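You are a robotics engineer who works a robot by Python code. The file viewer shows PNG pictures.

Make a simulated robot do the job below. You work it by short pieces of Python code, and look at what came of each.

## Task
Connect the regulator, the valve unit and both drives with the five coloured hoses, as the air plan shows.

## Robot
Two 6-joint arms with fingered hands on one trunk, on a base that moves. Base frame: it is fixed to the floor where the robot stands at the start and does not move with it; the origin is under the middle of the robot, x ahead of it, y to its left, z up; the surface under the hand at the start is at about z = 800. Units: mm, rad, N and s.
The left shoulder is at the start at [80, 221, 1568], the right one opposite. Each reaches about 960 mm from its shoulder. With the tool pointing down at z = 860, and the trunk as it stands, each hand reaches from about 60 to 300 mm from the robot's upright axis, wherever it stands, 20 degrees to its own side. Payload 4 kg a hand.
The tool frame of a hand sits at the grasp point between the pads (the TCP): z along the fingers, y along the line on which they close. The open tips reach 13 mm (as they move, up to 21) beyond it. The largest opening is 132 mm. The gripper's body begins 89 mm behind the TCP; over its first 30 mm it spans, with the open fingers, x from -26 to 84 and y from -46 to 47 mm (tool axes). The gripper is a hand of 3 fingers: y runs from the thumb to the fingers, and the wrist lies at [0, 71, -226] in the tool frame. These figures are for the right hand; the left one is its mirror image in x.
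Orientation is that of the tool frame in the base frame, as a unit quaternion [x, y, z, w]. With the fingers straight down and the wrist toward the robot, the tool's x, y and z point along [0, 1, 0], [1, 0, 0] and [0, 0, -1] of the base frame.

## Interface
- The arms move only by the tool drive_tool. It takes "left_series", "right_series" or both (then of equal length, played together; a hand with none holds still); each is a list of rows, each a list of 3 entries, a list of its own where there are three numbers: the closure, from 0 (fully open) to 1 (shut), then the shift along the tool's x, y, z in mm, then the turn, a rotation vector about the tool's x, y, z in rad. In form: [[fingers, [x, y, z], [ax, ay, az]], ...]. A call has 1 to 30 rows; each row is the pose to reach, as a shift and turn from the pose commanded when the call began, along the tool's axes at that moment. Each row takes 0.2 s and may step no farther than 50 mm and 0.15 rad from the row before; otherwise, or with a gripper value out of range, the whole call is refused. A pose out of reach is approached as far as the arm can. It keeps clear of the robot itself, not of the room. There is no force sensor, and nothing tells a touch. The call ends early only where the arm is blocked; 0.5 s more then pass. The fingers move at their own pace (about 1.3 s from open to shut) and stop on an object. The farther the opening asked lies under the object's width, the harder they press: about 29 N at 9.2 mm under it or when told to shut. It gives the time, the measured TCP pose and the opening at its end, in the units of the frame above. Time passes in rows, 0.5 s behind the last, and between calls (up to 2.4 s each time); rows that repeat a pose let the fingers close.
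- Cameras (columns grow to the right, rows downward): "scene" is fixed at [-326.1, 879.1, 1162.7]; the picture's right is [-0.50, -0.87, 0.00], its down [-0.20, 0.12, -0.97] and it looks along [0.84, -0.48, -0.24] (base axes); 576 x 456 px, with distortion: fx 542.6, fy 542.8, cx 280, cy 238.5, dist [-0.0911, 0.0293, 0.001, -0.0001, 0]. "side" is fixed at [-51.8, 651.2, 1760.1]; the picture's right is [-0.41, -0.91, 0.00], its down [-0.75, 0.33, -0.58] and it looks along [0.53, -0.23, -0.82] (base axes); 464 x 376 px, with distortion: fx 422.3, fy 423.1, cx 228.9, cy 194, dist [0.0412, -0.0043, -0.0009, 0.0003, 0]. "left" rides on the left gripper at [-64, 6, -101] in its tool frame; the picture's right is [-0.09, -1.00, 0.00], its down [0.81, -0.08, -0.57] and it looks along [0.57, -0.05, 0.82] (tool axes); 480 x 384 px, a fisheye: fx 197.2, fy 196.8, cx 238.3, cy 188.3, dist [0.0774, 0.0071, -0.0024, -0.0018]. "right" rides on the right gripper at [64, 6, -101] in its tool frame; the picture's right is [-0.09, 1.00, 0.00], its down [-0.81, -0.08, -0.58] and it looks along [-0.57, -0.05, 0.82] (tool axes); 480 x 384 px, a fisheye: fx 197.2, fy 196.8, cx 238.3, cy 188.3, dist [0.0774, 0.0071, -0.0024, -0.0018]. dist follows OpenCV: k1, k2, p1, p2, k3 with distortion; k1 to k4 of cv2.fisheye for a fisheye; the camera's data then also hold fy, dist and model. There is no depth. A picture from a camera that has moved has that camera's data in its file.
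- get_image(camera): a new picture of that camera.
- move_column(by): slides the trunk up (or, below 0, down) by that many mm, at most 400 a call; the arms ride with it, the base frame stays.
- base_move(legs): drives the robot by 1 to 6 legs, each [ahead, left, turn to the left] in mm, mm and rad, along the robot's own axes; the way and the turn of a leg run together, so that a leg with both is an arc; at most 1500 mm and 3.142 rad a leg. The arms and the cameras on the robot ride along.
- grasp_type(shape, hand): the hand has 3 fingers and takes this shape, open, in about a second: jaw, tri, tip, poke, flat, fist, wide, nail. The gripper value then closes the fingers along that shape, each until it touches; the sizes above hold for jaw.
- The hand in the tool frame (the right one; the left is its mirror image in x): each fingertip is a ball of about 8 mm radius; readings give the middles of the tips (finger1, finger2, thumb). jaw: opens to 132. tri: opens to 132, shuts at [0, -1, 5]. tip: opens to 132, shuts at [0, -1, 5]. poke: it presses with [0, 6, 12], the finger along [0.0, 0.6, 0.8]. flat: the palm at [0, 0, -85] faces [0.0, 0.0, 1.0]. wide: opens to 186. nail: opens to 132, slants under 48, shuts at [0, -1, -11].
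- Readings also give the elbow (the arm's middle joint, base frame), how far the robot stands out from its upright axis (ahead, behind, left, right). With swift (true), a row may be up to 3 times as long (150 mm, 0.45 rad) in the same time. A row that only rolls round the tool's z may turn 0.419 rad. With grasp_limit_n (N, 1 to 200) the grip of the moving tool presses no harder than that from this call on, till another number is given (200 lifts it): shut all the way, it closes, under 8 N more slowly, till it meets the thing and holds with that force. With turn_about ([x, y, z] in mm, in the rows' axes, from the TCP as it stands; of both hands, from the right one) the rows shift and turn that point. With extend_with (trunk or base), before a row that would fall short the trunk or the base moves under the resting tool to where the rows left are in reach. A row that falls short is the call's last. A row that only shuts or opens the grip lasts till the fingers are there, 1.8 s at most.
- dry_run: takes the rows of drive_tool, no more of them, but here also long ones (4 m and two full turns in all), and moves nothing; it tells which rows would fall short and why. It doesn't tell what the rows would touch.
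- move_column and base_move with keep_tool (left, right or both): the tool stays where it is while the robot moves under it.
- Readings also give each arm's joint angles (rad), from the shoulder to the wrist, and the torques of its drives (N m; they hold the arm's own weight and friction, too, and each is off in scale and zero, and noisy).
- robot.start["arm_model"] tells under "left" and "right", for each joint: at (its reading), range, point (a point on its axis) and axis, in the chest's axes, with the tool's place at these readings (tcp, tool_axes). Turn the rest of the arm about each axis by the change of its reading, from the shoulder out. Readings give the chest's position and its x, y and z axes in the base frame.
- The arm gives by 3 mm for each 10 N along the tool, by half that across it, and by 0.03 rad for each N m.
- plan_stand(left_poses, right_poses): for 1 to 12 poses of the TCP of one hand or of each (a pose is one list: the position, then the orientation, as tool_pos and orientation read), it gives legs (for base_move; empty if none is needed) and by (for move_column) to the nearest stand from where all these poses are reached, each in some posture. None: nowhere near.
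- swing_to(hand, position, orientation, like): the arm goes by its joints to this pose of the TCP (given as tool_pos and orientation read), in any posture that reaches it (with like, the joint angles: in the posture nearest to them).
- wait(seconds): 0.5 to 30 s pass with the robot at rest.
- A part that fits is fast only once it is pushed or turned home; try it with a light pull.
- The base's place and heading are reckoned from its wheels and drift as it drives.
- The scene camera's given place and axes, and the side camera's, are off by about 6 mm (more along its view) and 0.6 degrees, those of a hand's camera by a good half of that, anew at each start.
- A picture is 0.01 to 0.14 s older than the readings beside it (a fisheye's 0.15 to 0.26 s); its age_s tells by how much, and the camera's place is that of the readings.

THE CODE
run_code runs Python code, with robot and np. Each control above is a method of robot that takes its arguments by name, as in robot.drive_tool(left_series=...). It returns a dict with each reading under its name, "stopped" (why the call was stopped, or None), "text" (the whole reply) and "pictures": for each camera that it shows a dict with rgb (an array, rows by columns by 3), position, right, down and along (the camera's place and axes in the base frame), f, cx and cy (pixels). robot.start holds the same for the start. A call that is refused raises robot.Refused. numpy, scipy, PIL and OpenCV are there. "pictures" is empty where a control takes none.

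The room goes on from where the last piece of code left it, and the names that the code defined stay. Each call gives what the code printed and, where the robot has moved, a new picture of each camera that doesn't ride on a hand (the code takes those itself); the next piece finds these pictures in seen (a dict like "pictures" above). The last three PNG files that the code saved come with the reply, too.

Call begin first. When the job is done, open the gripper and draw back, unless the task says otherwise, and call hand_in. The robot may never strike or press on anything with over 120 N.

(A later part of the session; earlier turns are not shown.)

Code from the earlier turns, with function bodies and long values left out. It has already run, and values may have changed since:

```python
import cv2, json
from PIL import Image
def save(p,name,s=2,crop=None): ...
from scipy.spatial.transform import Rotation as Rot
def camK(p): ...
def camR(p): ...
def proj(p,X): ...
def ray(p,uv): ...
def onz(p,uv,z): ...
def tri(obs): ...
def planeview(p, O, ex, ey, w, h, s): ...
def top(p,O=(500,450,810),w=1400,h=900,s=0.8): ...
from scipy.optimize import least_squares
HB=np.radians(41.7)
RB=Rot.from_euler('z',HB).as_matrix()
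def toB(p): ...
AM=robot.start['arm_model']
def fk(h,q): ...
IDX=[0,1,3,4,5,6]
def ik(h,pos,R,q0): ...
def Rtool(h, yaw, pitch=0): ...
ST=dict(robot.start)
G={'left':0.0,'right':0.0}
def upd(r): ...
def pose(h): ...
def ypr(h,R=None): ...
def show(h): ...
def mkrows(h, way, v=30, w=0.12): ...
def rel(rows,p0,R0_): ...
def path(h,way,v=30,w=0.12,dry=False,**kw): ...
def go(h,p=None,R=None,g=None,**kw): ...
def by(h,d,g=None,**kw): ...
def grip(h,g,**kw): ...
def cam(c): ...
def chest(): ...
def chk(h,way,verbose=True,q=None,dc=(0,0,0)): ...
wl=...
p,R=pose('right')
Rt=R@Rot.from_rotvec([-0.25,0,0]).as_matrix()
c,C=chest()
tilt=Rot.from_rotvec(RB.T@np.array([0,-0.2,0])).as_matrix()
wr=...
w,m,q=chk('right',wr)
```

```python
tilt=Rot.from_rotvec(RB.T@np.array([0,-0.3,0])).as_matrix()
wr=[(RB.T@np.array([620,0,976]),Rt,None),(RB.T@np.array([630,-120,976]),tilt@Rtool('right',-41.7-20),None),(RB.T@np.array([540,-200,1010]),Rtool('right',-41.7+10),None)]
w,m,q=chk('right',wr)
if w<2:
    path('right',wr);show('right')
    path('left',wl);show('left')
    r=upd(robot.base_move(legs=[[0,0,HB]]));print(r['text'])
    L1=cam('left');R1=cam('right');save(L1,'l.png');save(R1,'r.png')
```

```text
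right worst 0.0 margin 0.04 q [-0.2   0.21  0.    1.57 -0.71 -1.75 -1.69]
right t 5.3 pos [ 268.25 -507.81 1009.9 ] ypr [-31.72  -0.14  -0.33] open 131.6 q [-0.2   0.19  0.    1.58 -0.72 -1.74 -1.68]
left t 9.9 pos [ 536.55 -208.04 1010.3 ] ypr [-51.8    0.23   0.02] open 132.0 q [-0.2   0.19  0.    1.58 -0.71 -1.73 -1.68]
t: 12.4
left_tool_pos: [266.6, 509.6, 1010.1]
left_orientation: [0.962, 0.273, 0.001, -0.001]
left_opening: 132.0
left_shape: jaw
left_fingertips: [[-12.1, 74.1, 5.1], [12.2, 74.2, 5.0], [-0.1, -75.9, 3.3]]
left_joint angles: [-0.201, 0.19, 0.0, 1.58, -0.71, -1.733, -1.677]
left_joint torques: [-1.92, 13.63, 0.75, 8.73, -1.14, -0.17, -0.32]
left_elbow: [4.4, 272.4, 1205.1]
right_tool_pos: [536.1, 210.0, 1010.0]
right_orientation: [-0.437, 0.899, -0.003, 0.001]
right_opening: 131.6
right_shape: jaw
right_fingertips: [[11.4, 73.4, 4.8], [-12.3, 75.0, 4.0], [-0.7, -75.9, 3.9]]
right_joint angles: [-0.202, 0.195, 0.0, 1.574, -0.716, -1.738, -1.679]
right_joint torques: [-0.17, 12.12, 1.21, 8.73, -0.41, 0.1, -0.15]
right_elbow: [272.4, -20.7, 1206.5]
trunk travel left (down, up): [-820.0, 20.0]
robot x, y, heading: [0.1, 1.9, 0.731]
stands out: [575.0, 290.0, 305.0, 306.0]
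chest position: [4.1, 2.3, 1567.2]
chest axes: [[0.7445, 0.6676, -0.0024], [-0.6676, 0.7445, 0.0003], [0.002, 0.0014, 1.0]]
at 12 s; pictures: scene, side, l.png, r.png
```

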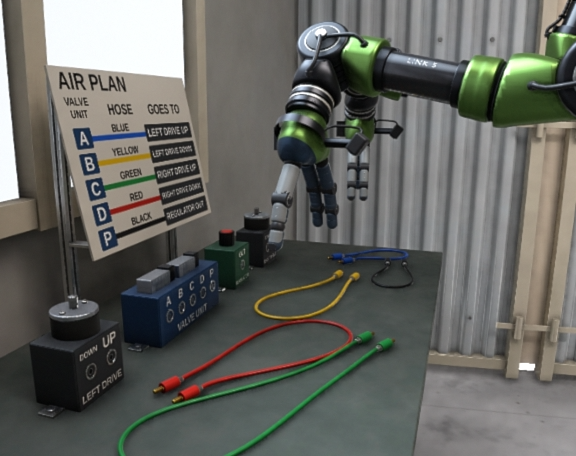

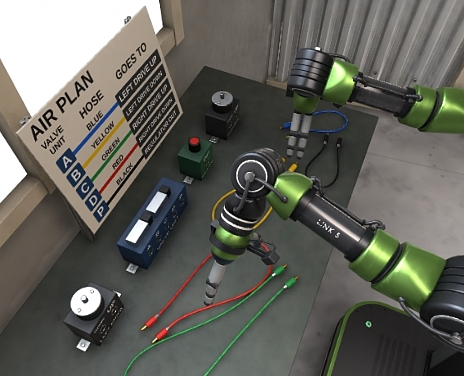

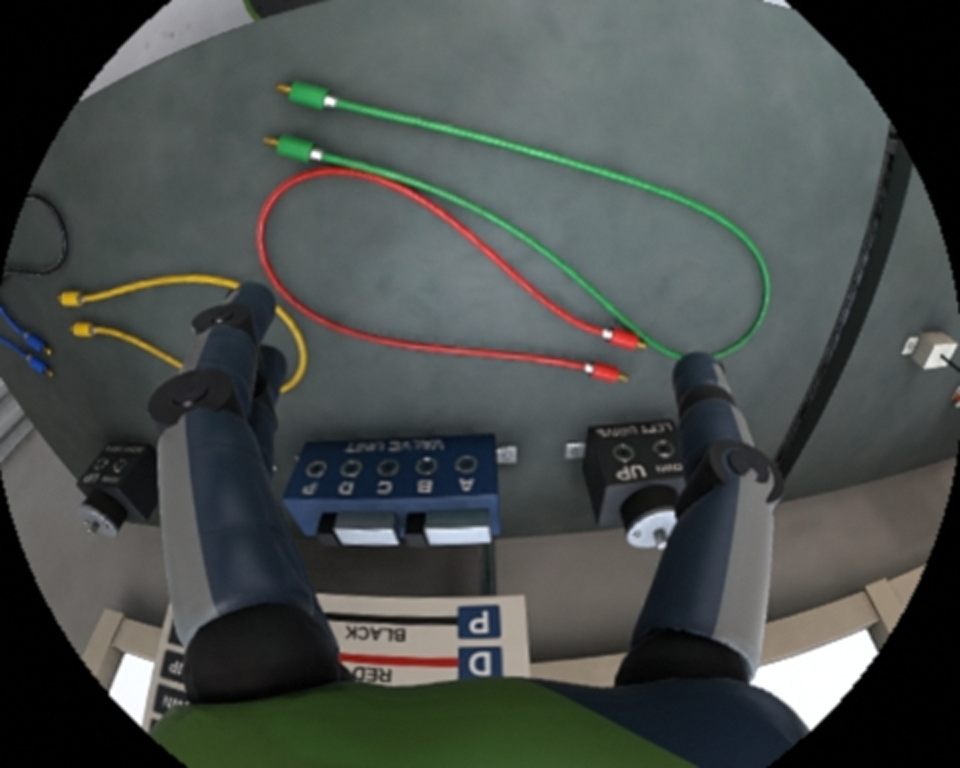

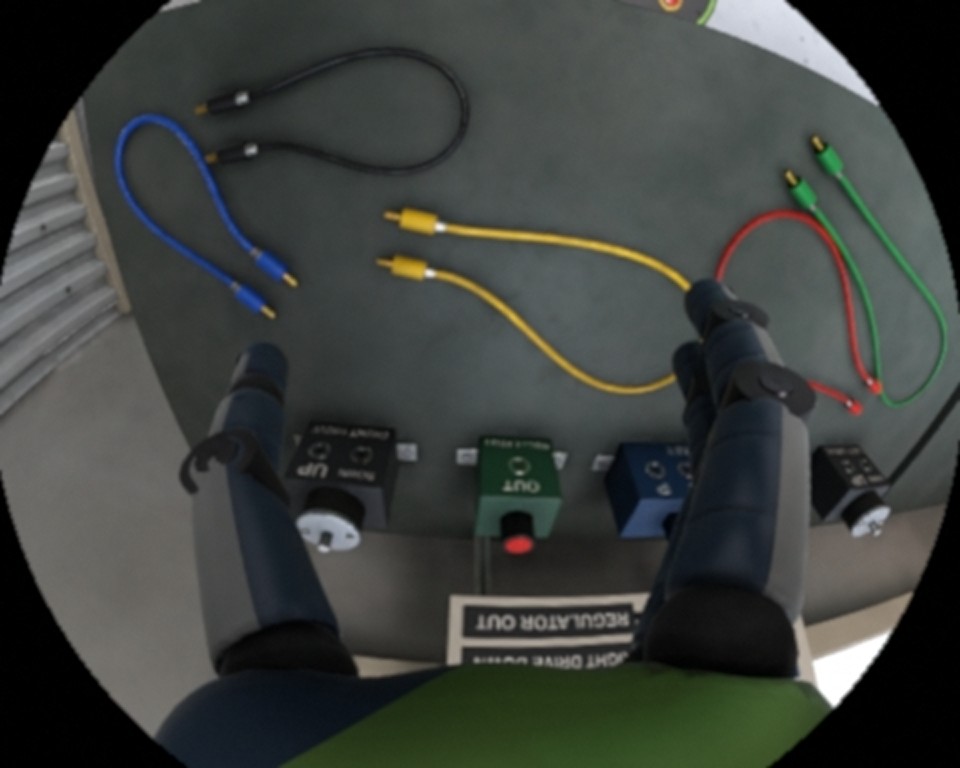

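```python
def top(p,O=(600,0,808),w=1400,h=600,s=1.0,step=100):
    im=planeview(p,O,(0,-1,0),(-1,0,0),w,h,s).copy()
    for x in range(-1000,2000,step):
        v=int((O[0]-x+h/2)*s); cv2.line(im,(0,v),(12,v),(255,255,0),1); cv2.putText(im,str(x),(14,v+4),0,0.4,(255,255,0),1)
    for y in range(-1000,2000,step):
        u=int((O[1]-y+w/2)*s); cv2.line(im,(u,0),(u,12),(255,255,0),1); cv2.putText(im,str(y),(u-12,24),0,0.4,(255,255,0),1)
    return im
def put(im,n): Image.fromarray(im).save(n)
put(np.vstack([top(L1),top(R1)]),'a.png')
r=upd(robot.move_column(by=-120,keep_tool='both'));show('left');show('right');print(ST['chest position'],ST['stands out'])
```

```text
left t 14.8 pos [ 538.1   203.63 1010.5 ] ypr [-10.01   0.14   0.08] open 132.0 q [-0.2   0.27  0.    1.83 -0.78 -1.98 -1.91]
right t 14.8 pos [ 539.21 -200.09 1011.9 ] ypr [10.   -0.05 -0.36] open 131.6 q [-0.2   0.28  0.    1.83 -0.78 -1.98 -1.92]
[2.1, 2.4, 1447.7] [582.0, 290.0, 305.0, 305.0]
at 15 s; pictures: scene, side, a.png
```

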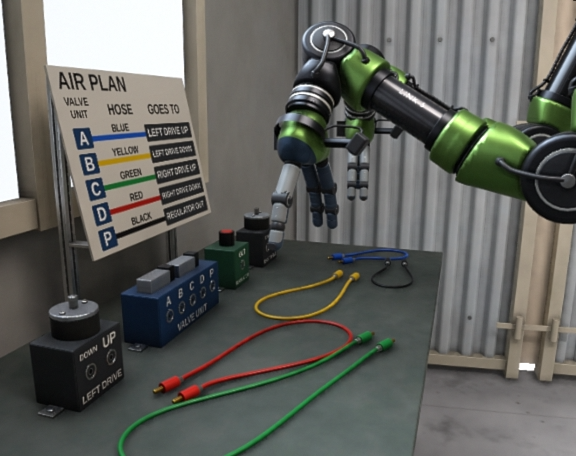

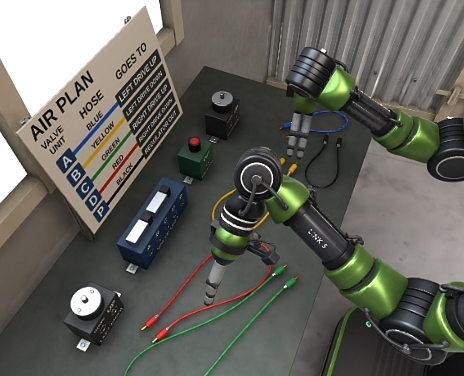

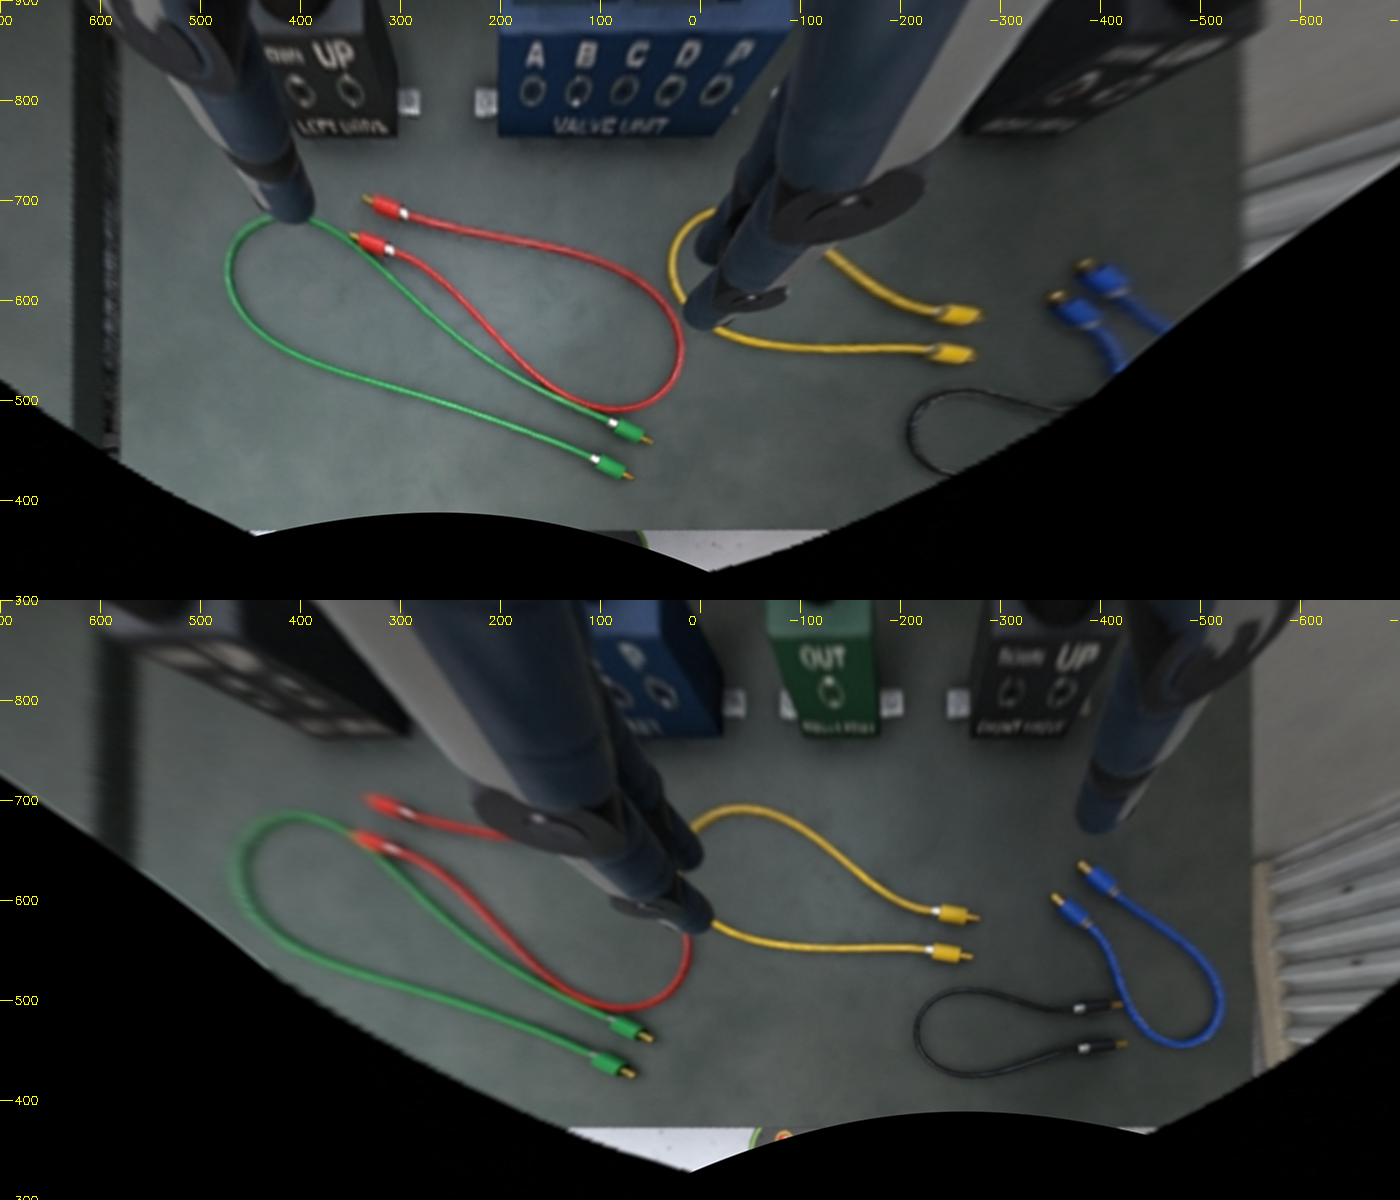

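```python
ims=[]
for sh in('tip','tri','nail','jaw'):
    upd(robot.grasp_type(shape=sh,hand='left'));G['left']=0
    print(sh,ST['left_opening'],ST['left_fingertips'])
    for g in(0.7,0.88):
        grip('left',g);print('  ',g,ST['left_opening'],ST['left_fingertips'])
    a=cam('left')['rgb'];b=cam('scene')['rgb'][60:290,220:420]
    b=cv2.resize(b,None,fx=384/230,fy=384/230,interpolation=cv2.INTER_CUBIC)
    ims.append(np.hstack([a[::-1,::-1],b[:384]]))
put(np.vstack([np.hstack(ims[:2]),np.hstack(ims[2:])]),'a.png')
```

```text
tip 132.0 [[-12.1, 74.1, 5.1], [12.2, 74.2, 5.0], [-0.1, -75.9, 3.3]]
   0.7 39.2 [[-12.2, 27.8, 5.9], [12.0, 27.9, 6.0], [-0.4, -29.0, 4.1]]
   0.88 14.9 [[-12.3, 14.8, 5.0], [11.9, 14.8, 5.3], [-0.3, -16.8, 4.4]]
tri 131.3 [[-11.8, 73.3, 5.8], [12.6, 73.3, 6.5], [0.4, -72.9, 5.0]]
   0.7 38.8 [[-12.2, 27.6, 3.9], [11.8, 28.4, 5.1], [-0.2, -27.6, 3.9]]
   0.88 16.3 [[-11.9, 14.7, 5.0], [12.2, 14.5, 5.7], [0.1, -16.2, 4.0]]
nail 131.9 [[-12.0, 71.8, 5.5], [12.2, 73.0, 5.6], [0.3, -74.0, 5.2]]
   0.7 39.5 [[-11.1, 28.0, -11.1], [11.9, 28.6, -10.8], [0.3, -29.3, -10.7]]
   0.88 15.6 [[-11.6, 15.3, -10.7], [11.9, 16.3, -11.5], [-0.2, -16.4, -12.2]]
jaw 130.0 [[-11.9, 71.8, 5.8], [12.1, 71.9, 5.6], [0.7, -73.1, 5.4]]
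   0.7 39.1 [[-12.8, 28.3, 6.2], [11.9, 27.7, 5.3], [0.2, -29.2, 4.1]]
   0.88 15.4 [[-11.8, 16.3, 4.9], [11.6, 16.1, 5.2], [-0.1, -17.1, 4.2]]
at 33 s; pictures: scene, side, a.png
```

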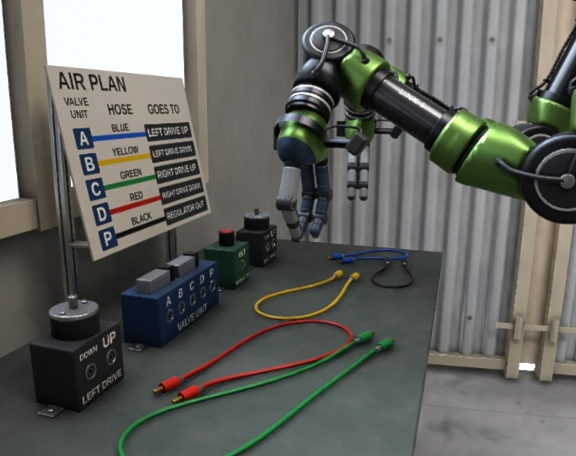

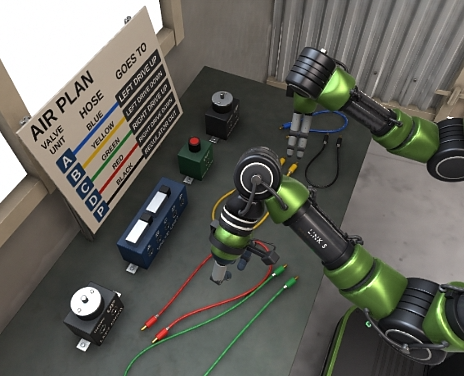

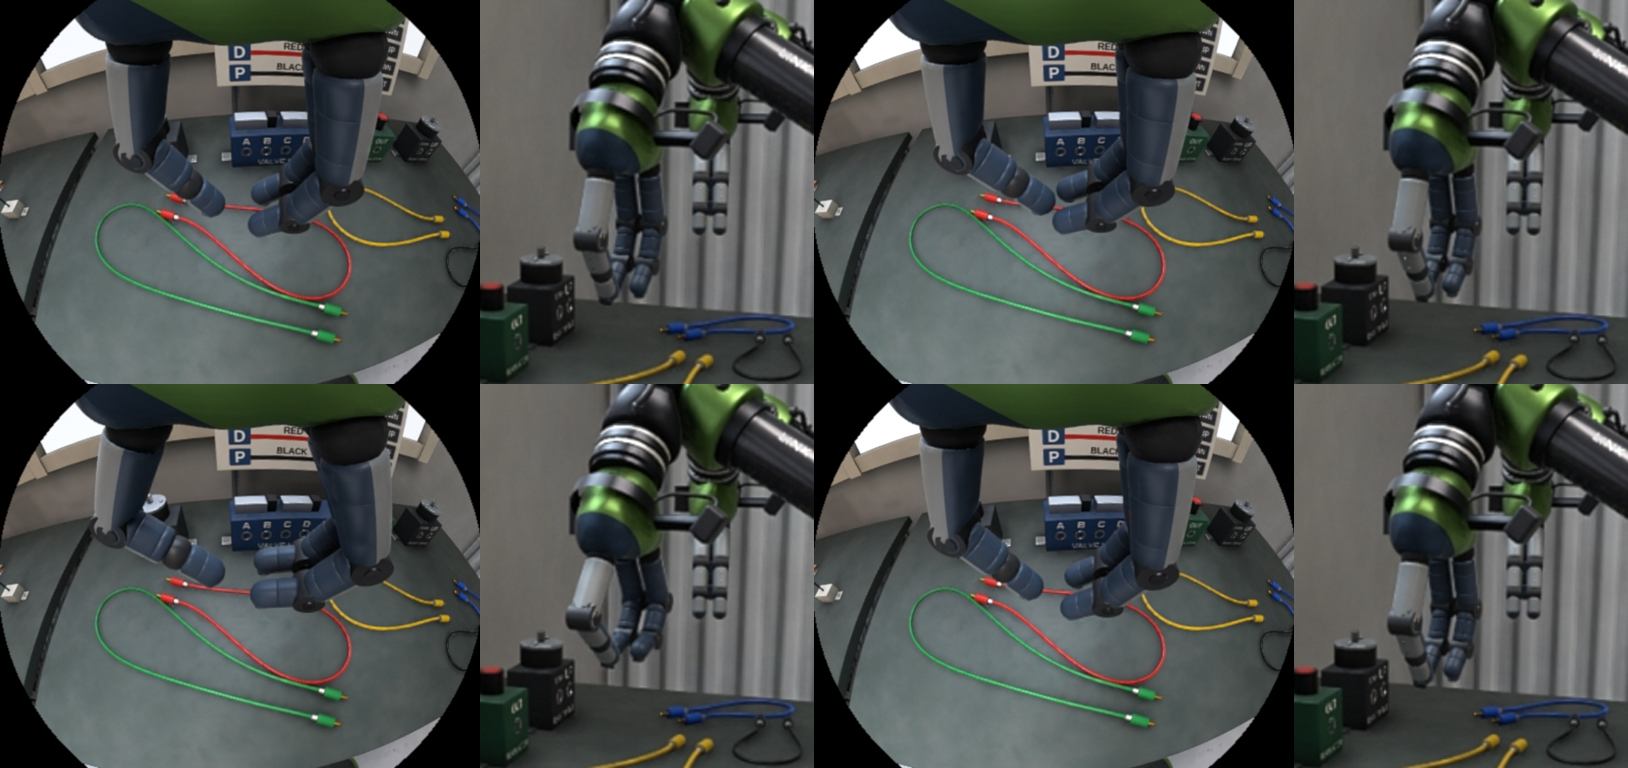

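```python
def reach(h,x,y,z,yaw,pitch,ch):
    q,e=ik(h,np.array([x,y,z+6-ch]),Rtool(h,yaw,pitch),[-0.2,0.3,0,1.5,-0.7,-1.7,-1.6-np.radians(yaw)*(1 if h=='right' else -1)*0.8])
    rg=np.array(AM[h]['range']);return e,np.min(np.minimum(q-rg[:,0],rg[:,1]-q)[IDX]),q
for ch in(1330,1380,1430):
  for x in(620,680):
    print(ch,x,[ (y,round(reach('right',x,y,845,0,0,ch)[0]),round(reach('right',x,y,845,0,0,ch)[2][3],2)) for y in(-500,-400,-300,-200,-100,0,100)])
for ch in(1380,):
  for x in(380,500,600):
    for z in(812,900):
      print(ch,x,z,[ (yaw,round(reach('right',x,-200,z,yaw,0,ch)[0]),round(reach('right',x,-200,z,yaw,0,ch)[1],2)) for yaw in(-90,-60,-30,0,30,60,90,120,150)])
L2=cam('left')
def totool(p):
    q=dict(p);R=p['tR'];q['position']=R.T@(p['position']-p['tp'])
    for k in('right','down','along'): q[k]=R.T@p[k]
    return q
T=totool(L2);print(T['position'],T['along'])
def grid(im,w,h,s,x0,y0,step=10,sx=1,sy=1):
    im=im.copy()
    for k in range(-2000,2000,step):
        u=int(((k-x0)*sx+w/2)*s);v=int(((k-y0)*sy+h/2)*s)
        if 0<=u<w*s: cv2.line(im,(u,0),(u,10),(255,255,0),1);cv2.putText(im,str(k),(u-10,22),0,0.38,(255,255,0),1)
        if 0<=v<h*s: cv2.line(im,(0,v),(10,v),(255,255,0),1);cv2.putText(im,str(k),(12,v+4),0,0.38,(255,255,0),1)
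    return im
a=grid(planeview(T,(-12,0,-30),(0,1,0),(0,0,1),160,110,5),160,110,5,0,-30)
b=grid(planeview(T,(0,0,-30),(0,1,0),(0,0,1),160,110,5),160,110,5,0,-30)
put(np.hstack([a,b]),'a.png')
```

```text
1330 620 [(-500, 0, np.float64(1.19)), (-400, 0, np.float64(1.33)), (-300, 0, np.float64(1.38)), (-200, 0, np.float64(1.34)), (-100, 0, np.float64(1.22)), (0, 0, np.float64(0.98)), (100, 0, np.float64(0.38))]
1330 680 [(-500, 0, np.float64(0.82)), (-400, 0, np.float64(1.0)), (-300, 0, np.float64(1.06)), (-200, 0, np.float64(1.02)), (-100, 0, np.float64(0.85)), (0, 0, np.float64(0.37)), (100, 29, np.float64(0.21))]
1380 620 [(-500, 0, np.float64(1.06)), (-400, 0, np.float64(1.21)), (-300, 0, np.float64(1.26)), (-200, 0, np.float64(1.22)), (-100, 0, np.float64(1.09)), (0, 0, np.float64(0.81)), (100, 11, np.float64(0.21))]
1380 680 [(-500, 0, np.float64(0.59)), (-400, 0, np.float64(0.84)), (-300, 0, np.float64(0.91)), (-200, 0, np.float64(0.86)), (-100, 0, np.float64(0.64)), (0, 11, np.float64(0.21)), (100, 41, np.float64(0.21))]
1430 620 [(-500, 0, np.float64(0.87)), (-400, 0, np.float64(1.05)), (-300, 0, np.float64(1.11)), (-200, 0, np.float64(1.06)), (-100, 0, np.float64(0.91)), (0, 0, np.float64(0.51)), (100, 26, np.float64(0.21))]
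1430 680 [(-500, 7, np.float64(0.21)), (-400, 0, np.float64(0.57)), (-300, 0, np.float64(0.68)), (-200, 0, np.float64(0.6)), (-100, 4, np.float64(0.21)), (0, 26, np.float64(0.21)), (100, 56, np.float64(0.21))]
1380 380 812 [(-90, 87, np.float64(0.0)), (-60, 76, np.float64(0.0)), (-30, 39, np.float64(0.0)), (0, 0, np.float64(0.08)), (30, 0, np.float64(0.41)), (60, 0, np.float64(0.45)), (90, 4, np.float64(0.0)), (120, 79, np.float64(0.0)), (150, 145, np.float64(0.0))]
1380 380 900 [(-90, 124, np.float64(0.0)), (-60, 112, np.float64(0.0)), (-30, 74, np.float64(0.0)), (0, 21, np.float64(0.0)), (30, 0, np.float64(0.2)), (60, 0, np.float64(0.23)), (90, 7, np.float64(0.0)), (120, 87, np.float64(0.0)), (150, 155, np.float64(0.0))]
1380 500 812 [(-90, 86, np.float64(0.0)), (-60, 72, np.float64(0.0)), (-30, 28, np.float64(0.0)), (0, 0, np.float64(0.15)), (30, 0, np.float64(0.47)), (60, 0, np.float64(0.56)), (90, 10, np.float64(0.0)), (120, 98, np.float64(0.0)), (150, 177, np.float64(0.0))]
1380 500 900 [(-90, 130, np.float64(0.0)), (-60, 114, np.float64(0.0)), (-30, 67, np.float64(0.0)), (0, 7, np.float64(0.0)), (30, 0, np.float64(0.27)), (60, 0, np.float64(0.45)), (90, 14, np.float64(0.0)), (120, 107, np.float64(0.0)), (150, 192, np.float64(0.0))]
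1380 600 812 [(-90, 23, np.float64(0.0)), (-60, 24, np.float64(0.0)), (-30, 0, np.float64(0.02)), (0, 0, np.float64(0.26)), (30, 0, np.float64(0.56)), (60, 0, np.float64(0.56)), (90, 12, np.float64(0.0)), (120, 105, np.float64(0.0)), (150, 190, np.float64(0.0))]
1380 600 900 [(-90, 50, np.float64(0.0)), (-60, 96, np.float64(0.0)), (-30, 45, np.float64(0.0)), (0, 0, np.float64(0.08)), (30, 0, np.float64(0.36)), (60, 0, np.float64(0.45)), (90, 16, np.float64(0.0)), (120, 113, np.float64(0.0)), (150, 206, np.float64(0.0))]
[ -63.85    7.18 -101.87] [ 0.57 -0.05  0.82]
at 33 s; pictures: a.png
```

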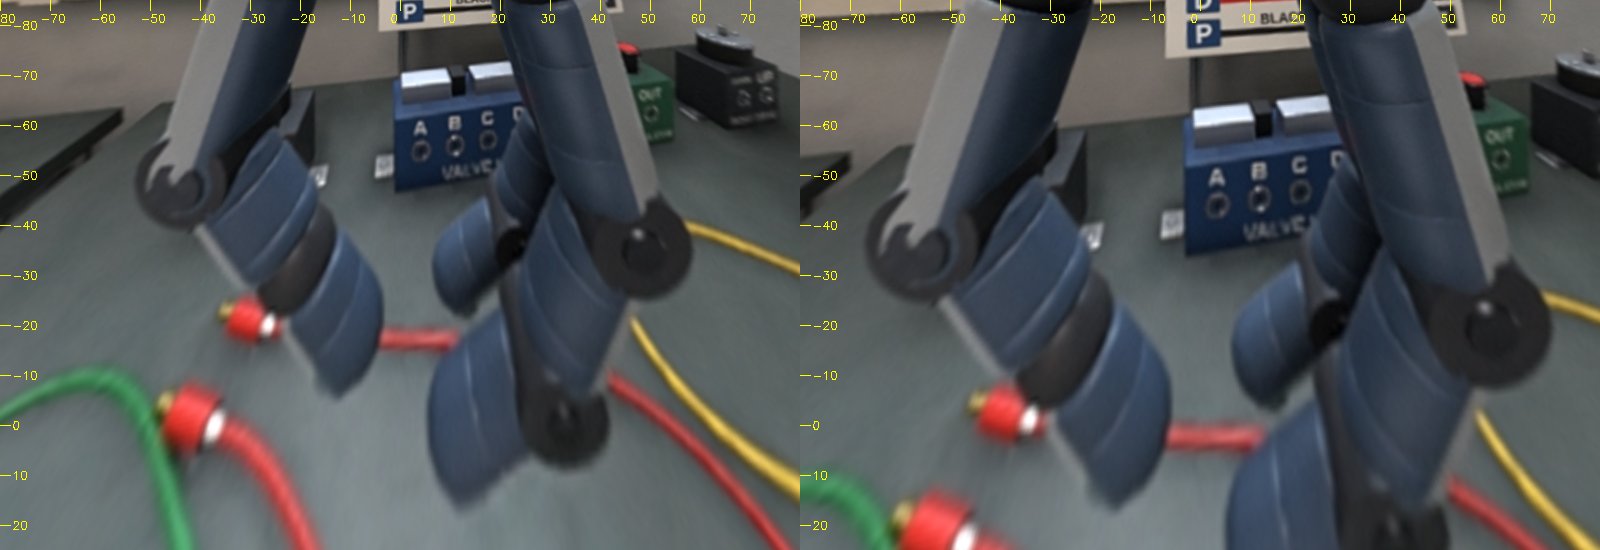

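```python
def view(p,O,d=None,fov=100,n=800,up=(0,0,1),m=None):
    # virtual pinhole view toward O, fov mm wide at O
    o=p['position'];a=np.array(O,float)-o;a/=np.linalg.norm(a)
    r=np.cross(a,up);r/=np.linalg.norm(r);dn=np.cross(a,r)
    return planeview(p,O,r,dn,fov,fov*(m or n)/n,n/fov)
go('left',[560,200,950],Rtool('left',-10));go('right',[560,-200,950],Rtool('right',10),g=0.5)
upd(robot.base_move(legs=[[60,0,0]]));print(ST['robot x, y, heading'])
upd(robot.move_column(by=-50));show('left');show('right');print(ST['chest position'])
go('left',[700,150,870],Rtool('left',0),g=0.5);go('right',[700,-200,870],Rtool('right',0),g=0.5);show('left');show('right')
L3=cam('left');R3=cam('right')
put(np.hstack([L3['rgb'][::-1,::-1],R3['rgb'][::-1,::-1]]).repeat(2,0).repeat(2,1),'a.png')
a=grid(planeview(L3,(763,130,845),(0,-1,0),(0,0,-1),160,100,6),160,100,6,130,845,10,-1,-1)
put(a,'b.png')
```

```text
[45.3, 39.3, 0.728]
left t 38.2 pos [617.81 198.1  899.9 ] ypr [-10.12   0.14   0.08] open 15.4 q [-0.2   0.27  0.    1.64 -0.73 -1.84 -1.77]
right t 38.2 pos [ 616.57 -200.45  899.9 ] ypr [10.1   0.15  0.31] open 65.3 q [-0.19  0.27  0.    1.64 -0.72 -1.83 -1.78]
[47.5, 40.9, 1400.2]
left t 40.9 pos [700.67 150.4  869.5 ] ypr [ 0.03  0.17 -0.19] open 65.5 q [-0.25  0.56  0.    1.1  -0.69 -1.8  -1.44]
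right t 40.9 pos [ 700.54 -199.86  869.7 ] ypr [-0.12 -0.21  0.08] open 65.3 q [-0.16  0.53  0.    1.16 -0.7  -1.77 -1.52]
at 41 s; pictures: scene, side, a.png, b.png
```

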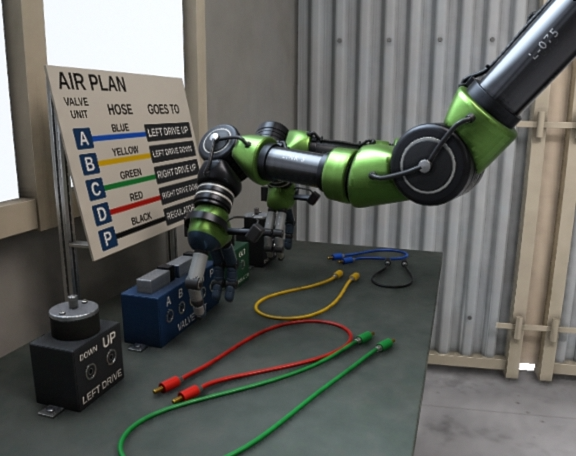

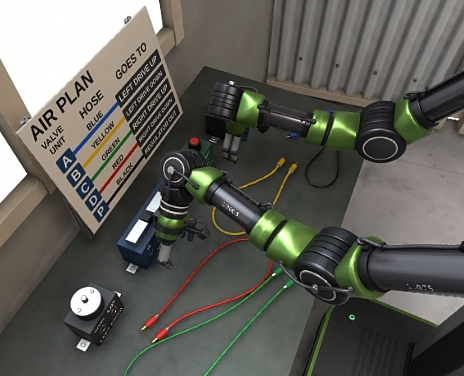

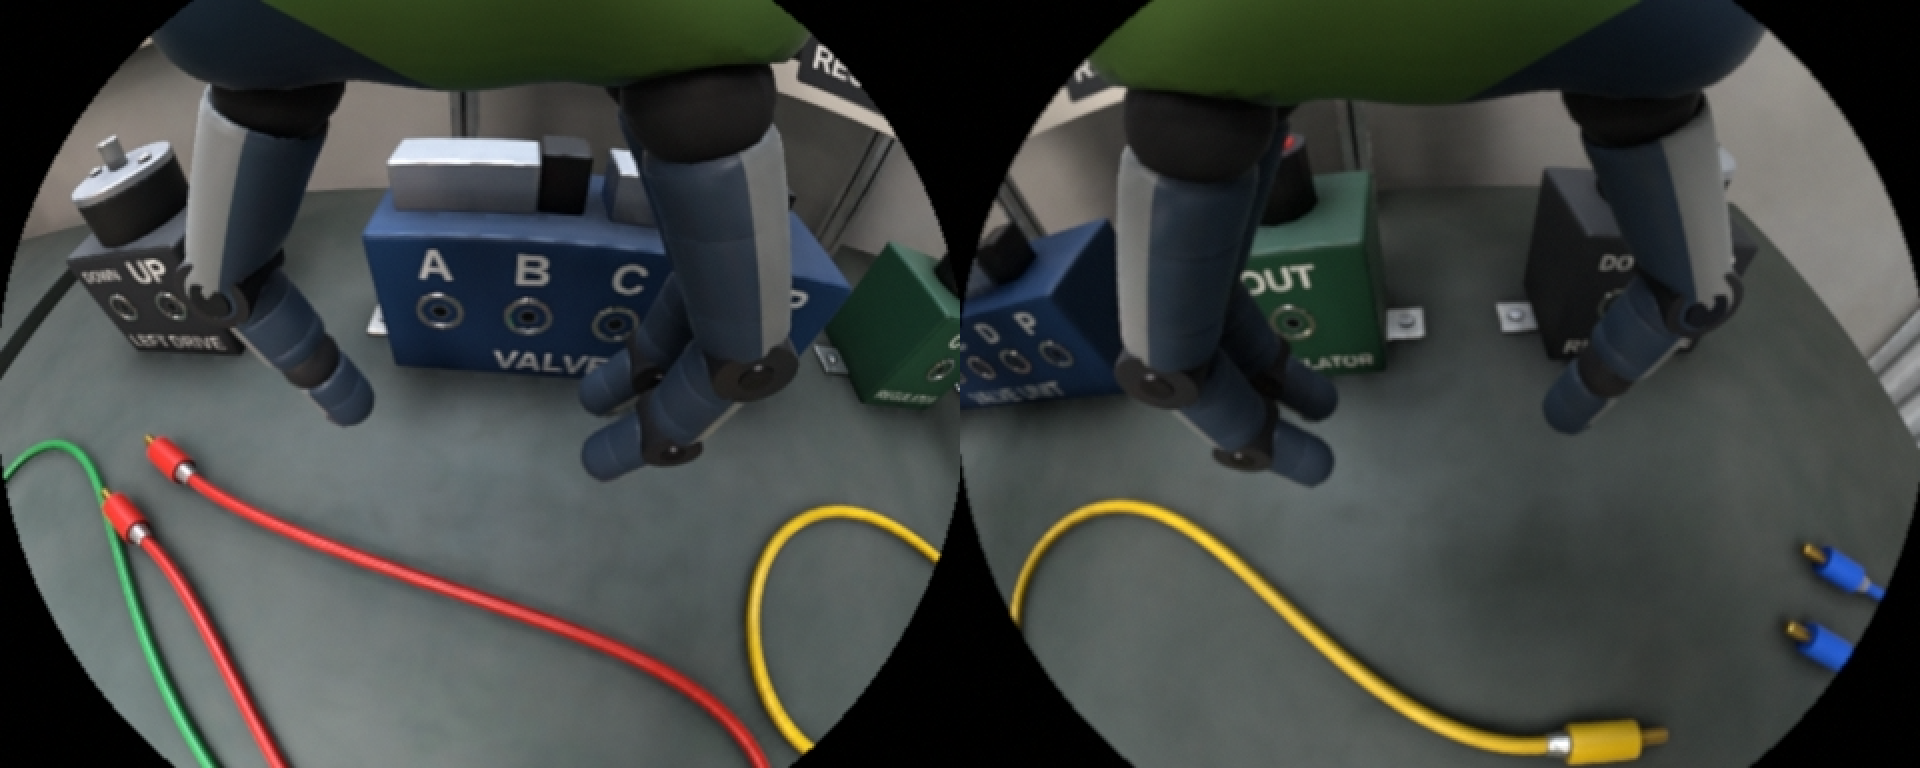

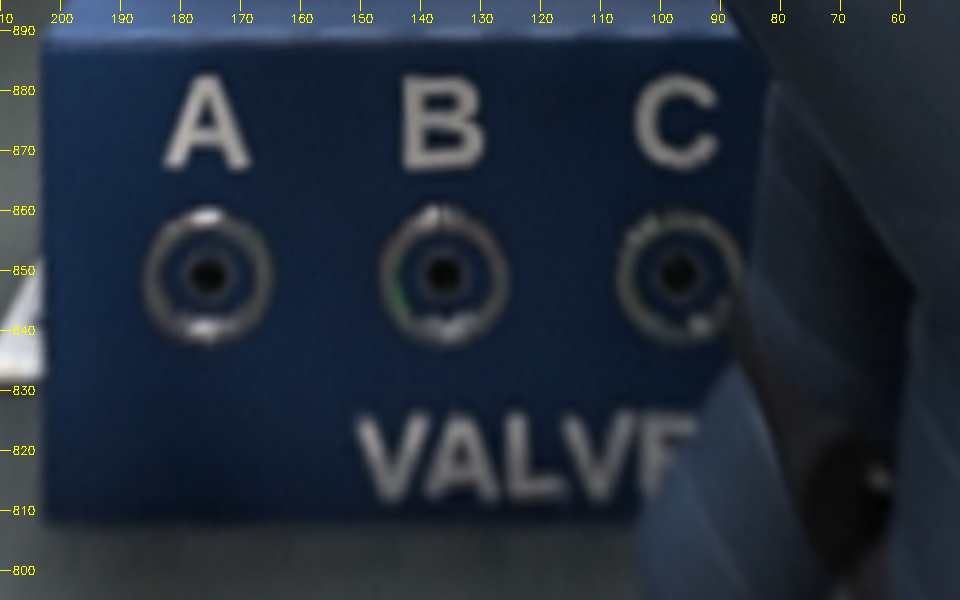

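```python
CAL={'left':[L3],'right':[R3]}
PL=[([700,100,860],0,0),([690,40,860],-15,10),([660,120,850],-35,5),([640,180,860],-55,0),([640,170,900],-25,25),([690,230,880],0,20),([700,330,860],5,0),([670,290,860],-30,0),([620,220,900],0,10),([690,170,850],10,25)]
go('right',[600,-330,900],Rtool('right',20))
way=[(np.array(p),Rtool('left',y,pt),0.35) for p,y,pt in PL]
w,m,q=chk('left',way)
if w<2:
    for wv in way:
        path('left',[wv]);robot.wait(seconds=0.5) if False else None
        CAL['left'].append(cam('left'))
    go('left',[600,330,900],Rtool('left',-20))
    way=[(np.array([p[0],-p[1]+20,p[2]]),Rtool('right',-y,pt),0.35) for p,y,pt in PL]
    w,m,q=chk('right',way)
    if w<2:
        for wv in way:
            path('right',[wv]);CAL['right'].append(cam('right'))
put(np.vstack([np.hstack([c['rgb'][::-1,::-1] for c in CAL['left'][i:i+4]]) for i in(1,5)]),'a.png')
print(ST['t'],ST['chest position'],ST['robot x, y, heading'])
```

```text
left worst 0.0 margin 0.19 q [-0.28  0.3   0.    1.4  -0.81 -1.65 -1.04]
right worst 0.0 margin 0.17 q [-0.32  0.32  0.    1.37 -0.81 -1.68 -1.01]
77.2 [46.3, 43.4, 1399.6] [45.5, 39.4, 0.728]
at 77 s; pictures: scene, side, a.png
```

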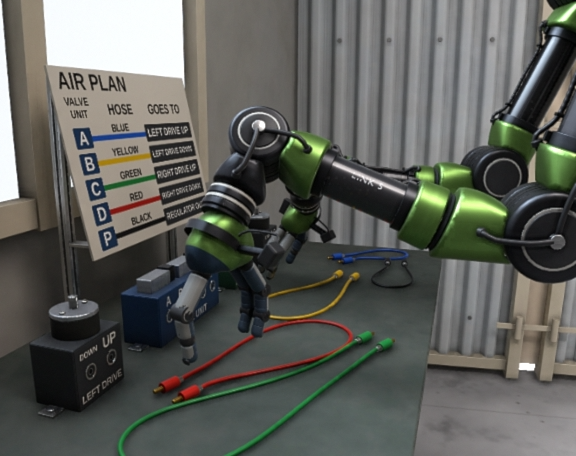

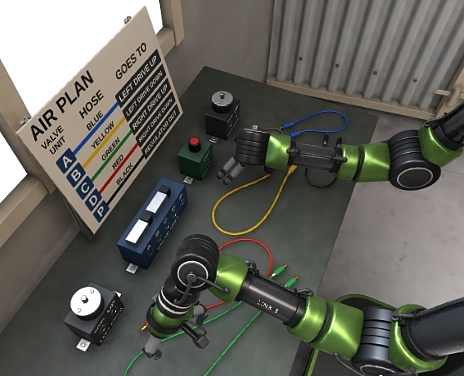

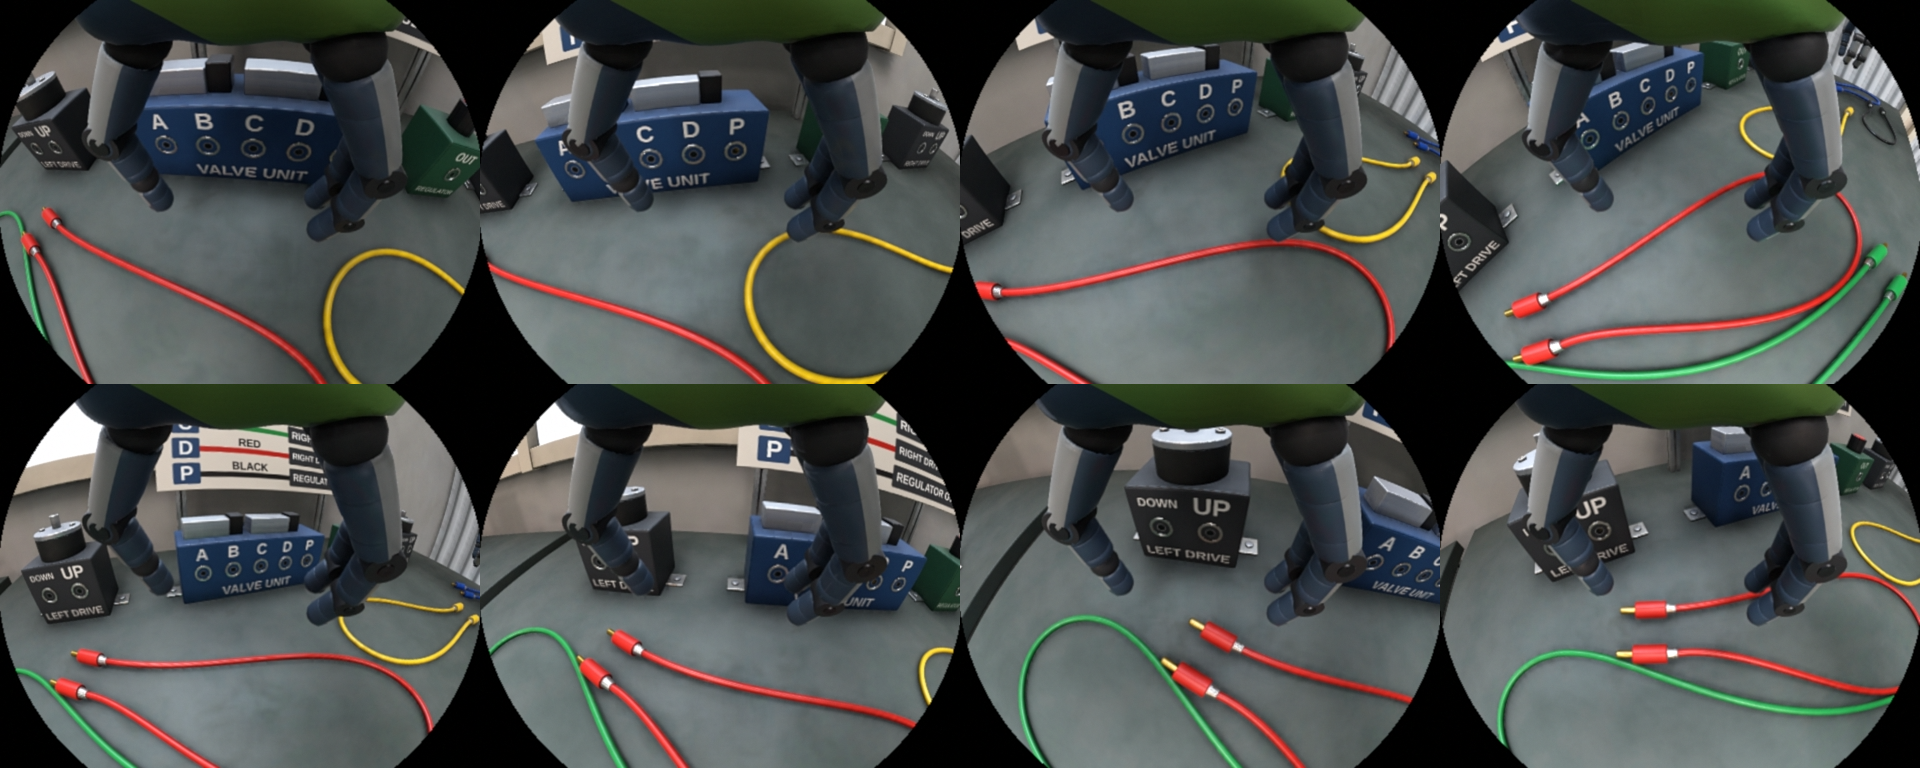

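```python
def face(p,y,z=845,w=160,h=100,s=6,x=769,step=10):
    return grid(planeview(p,(x,y,z),(0,-1,0),(0,0,-1),w,h,s),w,h,s,y,z,step,-1,-1)
rows=[np.hstack([face(CAL['left'][7],360,s=4,w=140),face(CAL['left'][1],130,s=4,w=160),face(CAL['left'][2],30,s=4,w=140)]),
      np.hstack([face(CAL['right'][1],-135,s=4,w=140),face(CAL['right'][7],-320,s=4,w=160),face(CAL['right'][2],30,s=4,w=140)])]
put(np.vstack(rows),'a.png')
```

```text
at 77 s; pictures: a.png
```

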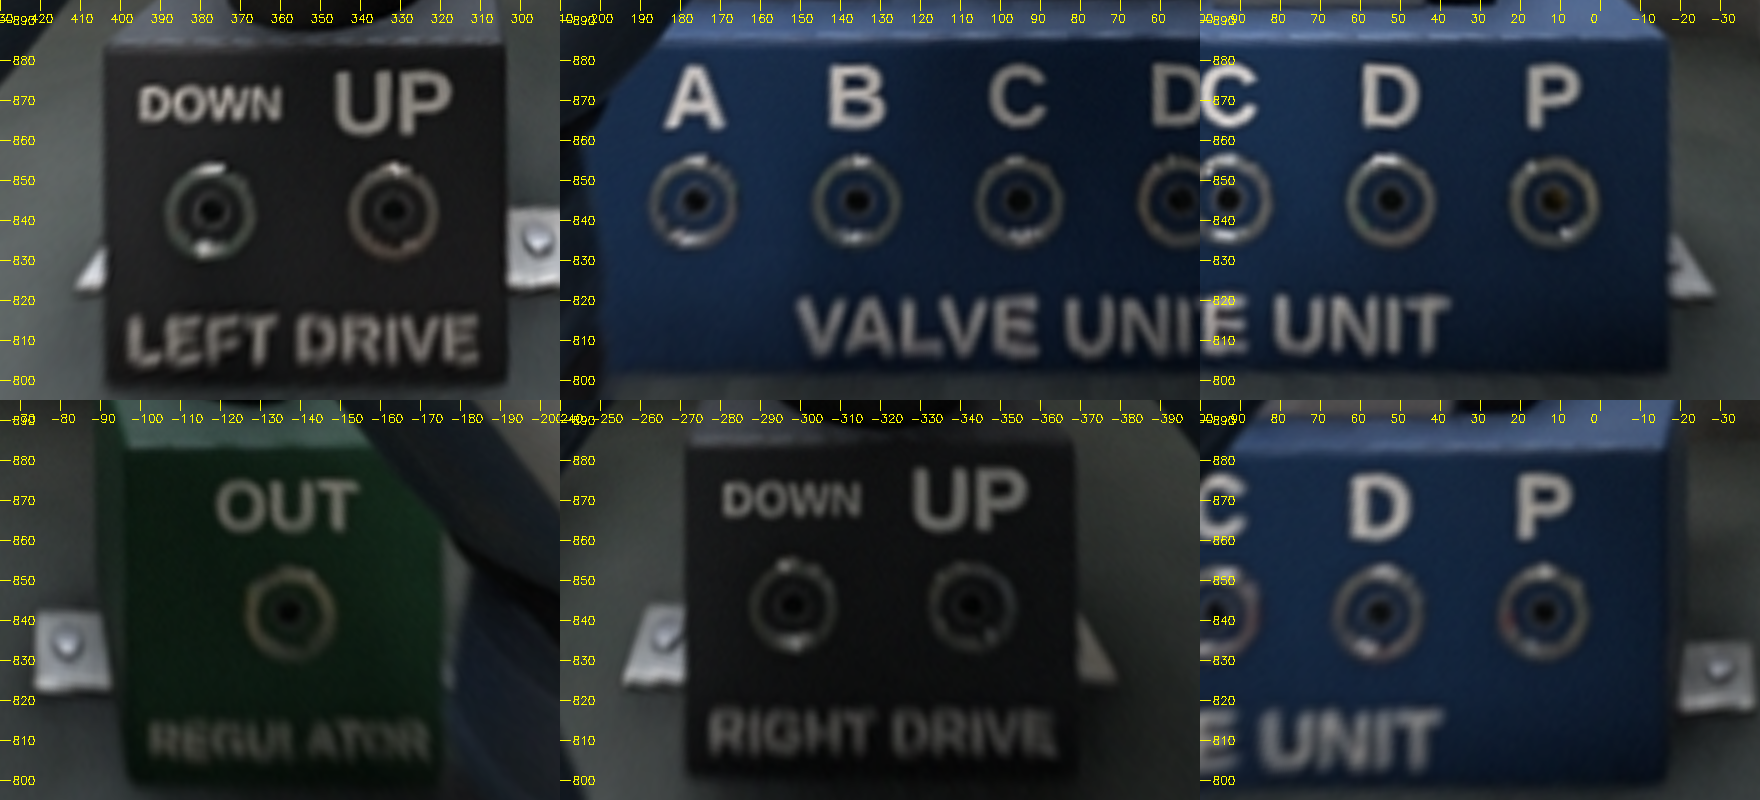

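```python
def gray(im): return im.astype(np.float32)@np.array([.4,.45,.15],np.float32)
def patch(p,X,w,h,s=4): return gray(planeview(p,X,(0,-1,0),(0,0,-1),w,h,s))
CL,CR=CAL['left'],CAL['right']
FE={ 'A':(CL[1],176.5,871,22,20),'B':(CL[1],136,871,22,20),'C':(CL[1],96,871,22,20),'D':(CL[2],52.5,871,22,20),'P':(CL[2],12,871,22,20),
 'VAL':(CL[1],133,813,36,18),'UNIT':(CL[2],59,814,44,18),'LDOWN':(CL[7],377.5,869,38,16),'LUP':(CL[7],332,869,34,20),'LEFT':(CL[7],379,810,40,16),'LDRIVE':(CL[7],333,810,48,16),
 'OUT':(CR[1],-136.5,868.5,40,18),'REG':(CR[1],-137,810.5,60,16),'RDOWN':(CR[7],-298,870,38,16),'RUP':(CR[7],-342.5,870,34,20),'RIGHT':(CR[7],-298,812,44,16),'RDRIVE':(CR[7],-343,812,44,16)}
TM={k:patch(v[0],(769,v[1],v[2]),v[3],v[4]) for k,v in FE.items()}
FX={k:np.array([769.,v[1],v[2]]) for k,v in FE.items()}
EXT={'left':np.zeros(6),'right':np.zeros(6)}
def corr(p,e):
    q=dict(p);R=camR(p);q['position']=p['position']+R.T@e[:3]
    R2=Rot.from_rotvec(e[3:]).as_matrix()@R;q['right'],q['down'],q['along']=R2;return q
def subpk(M):
    _,mx,_,(u,v)=cv2.minMaxLoc(M)
    if not(0<u<M.shape[1]-1 and 0<v<M.shape[0]-1): return -1,u,v
    f=lambda a,b,c:0.5*(a-c)/(a-2*b+c-1e-12)
    return mx,u+f(M[v,u-1],M[v,u],M[v,u+1]),v+f(M[v-1,u],M[v,u],M[v+1,u])
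def findf(p,k,m=8,X=None):
    X=FX[k] if X is None else X;w,h=FE[k][3:]
    d=X-p['position'];dist=np.linalg.norm(d)
    if d[0]/dist<0.45 or dist>330: return None
    I=patch(p,X,w+2*m,h+2*m);T=cv2.GaussianBlur(TM[k],(0,0),max(0.5,(dist-170)/60))
    mx,u,v=subpk(cv2.matchTemplate(I,T,cv2.TM_CCOEFF_NORMED))
    if mx<0.86: return None
    return X+np.array([0,-(u/4-m),-(v/4-m)]),mx
def bundle(views):
    obs=[]
    for j,(h,p) in enumerate(views):
        pc=corr(p,EXT[h])
        for k in FE:
            r=findf(pc,k)
            if r: obs.append((j,k,proj(pc,r[0])[0]))
    ks=list(FE);nv=len(views)
    byv={j:([ks.index(k) for jj,k,uv in obs if jj==j],np.array([uv for jj,k,uv in obs if jj==j])) for j in range(nv)}
    def f(x):
        E={'left':x[:6],'right':x[6:12]};P=x[12:12+3*len(ks)].reshape(-1,3);V=x[12+3*len(ks):].reshape(-1,6);o=[]
        for j,(h,p) in enumerate(views):
            if byv[j][0]: o.append(((proj(corr(p,E[h]+V[j]),P[byv[j][0]])-byv[j][1])/0.2).ravel())
        o.append((V/np.array([.4,.4,.4,.002,.002,.002])).ravel());o.append(x[:12]/np.tile([3,3,3,.006,.006,.006],2))
        o.append((P-np.array([FX[k] for k in ks])).ravel()/30)
        return np.concatenate(o)
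    x0=np.r_[EXT['left'],EXT['right'],np.concatenate([FX[k] for k in ks]),np.zeros(6*nv)]
    s=least_squares(f,x0,loss='soft_l1',f_scale=2,x_scale='jac',max_nfev=15)
    EXT['left'],EXT['right']=s.x[:6],s.x[6:12]
    for i,k in enumerate(ks): FX[k]=s.x[12+3*i:15+3*i]
    print(len(obs),'rms px',np.sqrt(np.mean(s.fun[:2*len(obs)]**2))*0.2)
    return s.x[12+3*len(ks):].reshape(-1,6),obs
views=[('left',p) for p in CL]+[('right',p) for p in CR]
for it in range(2): V,obs=bundle(views)
for h in EXT: print(h,EXT[h][:3],np.degrees(EXT[h][3:]))
for k in FX: print(k,FX[k],sum(o[1]==k for o in obs))
print(V[:,:3].std(0),np.degrees(V[:,3:].std(0)))
```

```text
106 rms px 0.2877169302427416
111 rms px 0.0953686541738296
left [-1.29 -1.71  0.37] [ 0.52 -0.46  0.42]
right [-0.86  0.89 -0.68] [ 0.35 -0.47  0.39]
A [765.77 175.18 872.19] 9
B [766.31 135.04 871.91] 9
C [766.63  95.44 871.88] 8
D [767.03  54.89 871.84] 9
P [767.45  14.89 872.05] 13
VAL [766.63 132.17 814.68] 8
UNIT [767.2   61.23 815.42] 8
LDOWN [764.09 377.39 871.62] 3
LUP [764.4  333.18 871.62] 6
LEFT [763.85 378.72 815.08] 3
LDRIVE [764.81 334.3  814.6 ] 6
OUT [ 769.25 -134.89  871.7 ] 7
REG [ 768.77 -134.92  815.56] 4
RDOWN [ 771.12 -294.72  871.09] 6
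RUP [ 771.39 -339.61  871.1 ] 3
RIGHT [ 770.61 -294.64  813.99] 6
RDRIVE [ 771.7  -339.67  813.38] 3
[1.12 0.34 0.59] [0.13 0.15 0.21]
at 77 s; pictures: none, as the robot has not moved
```

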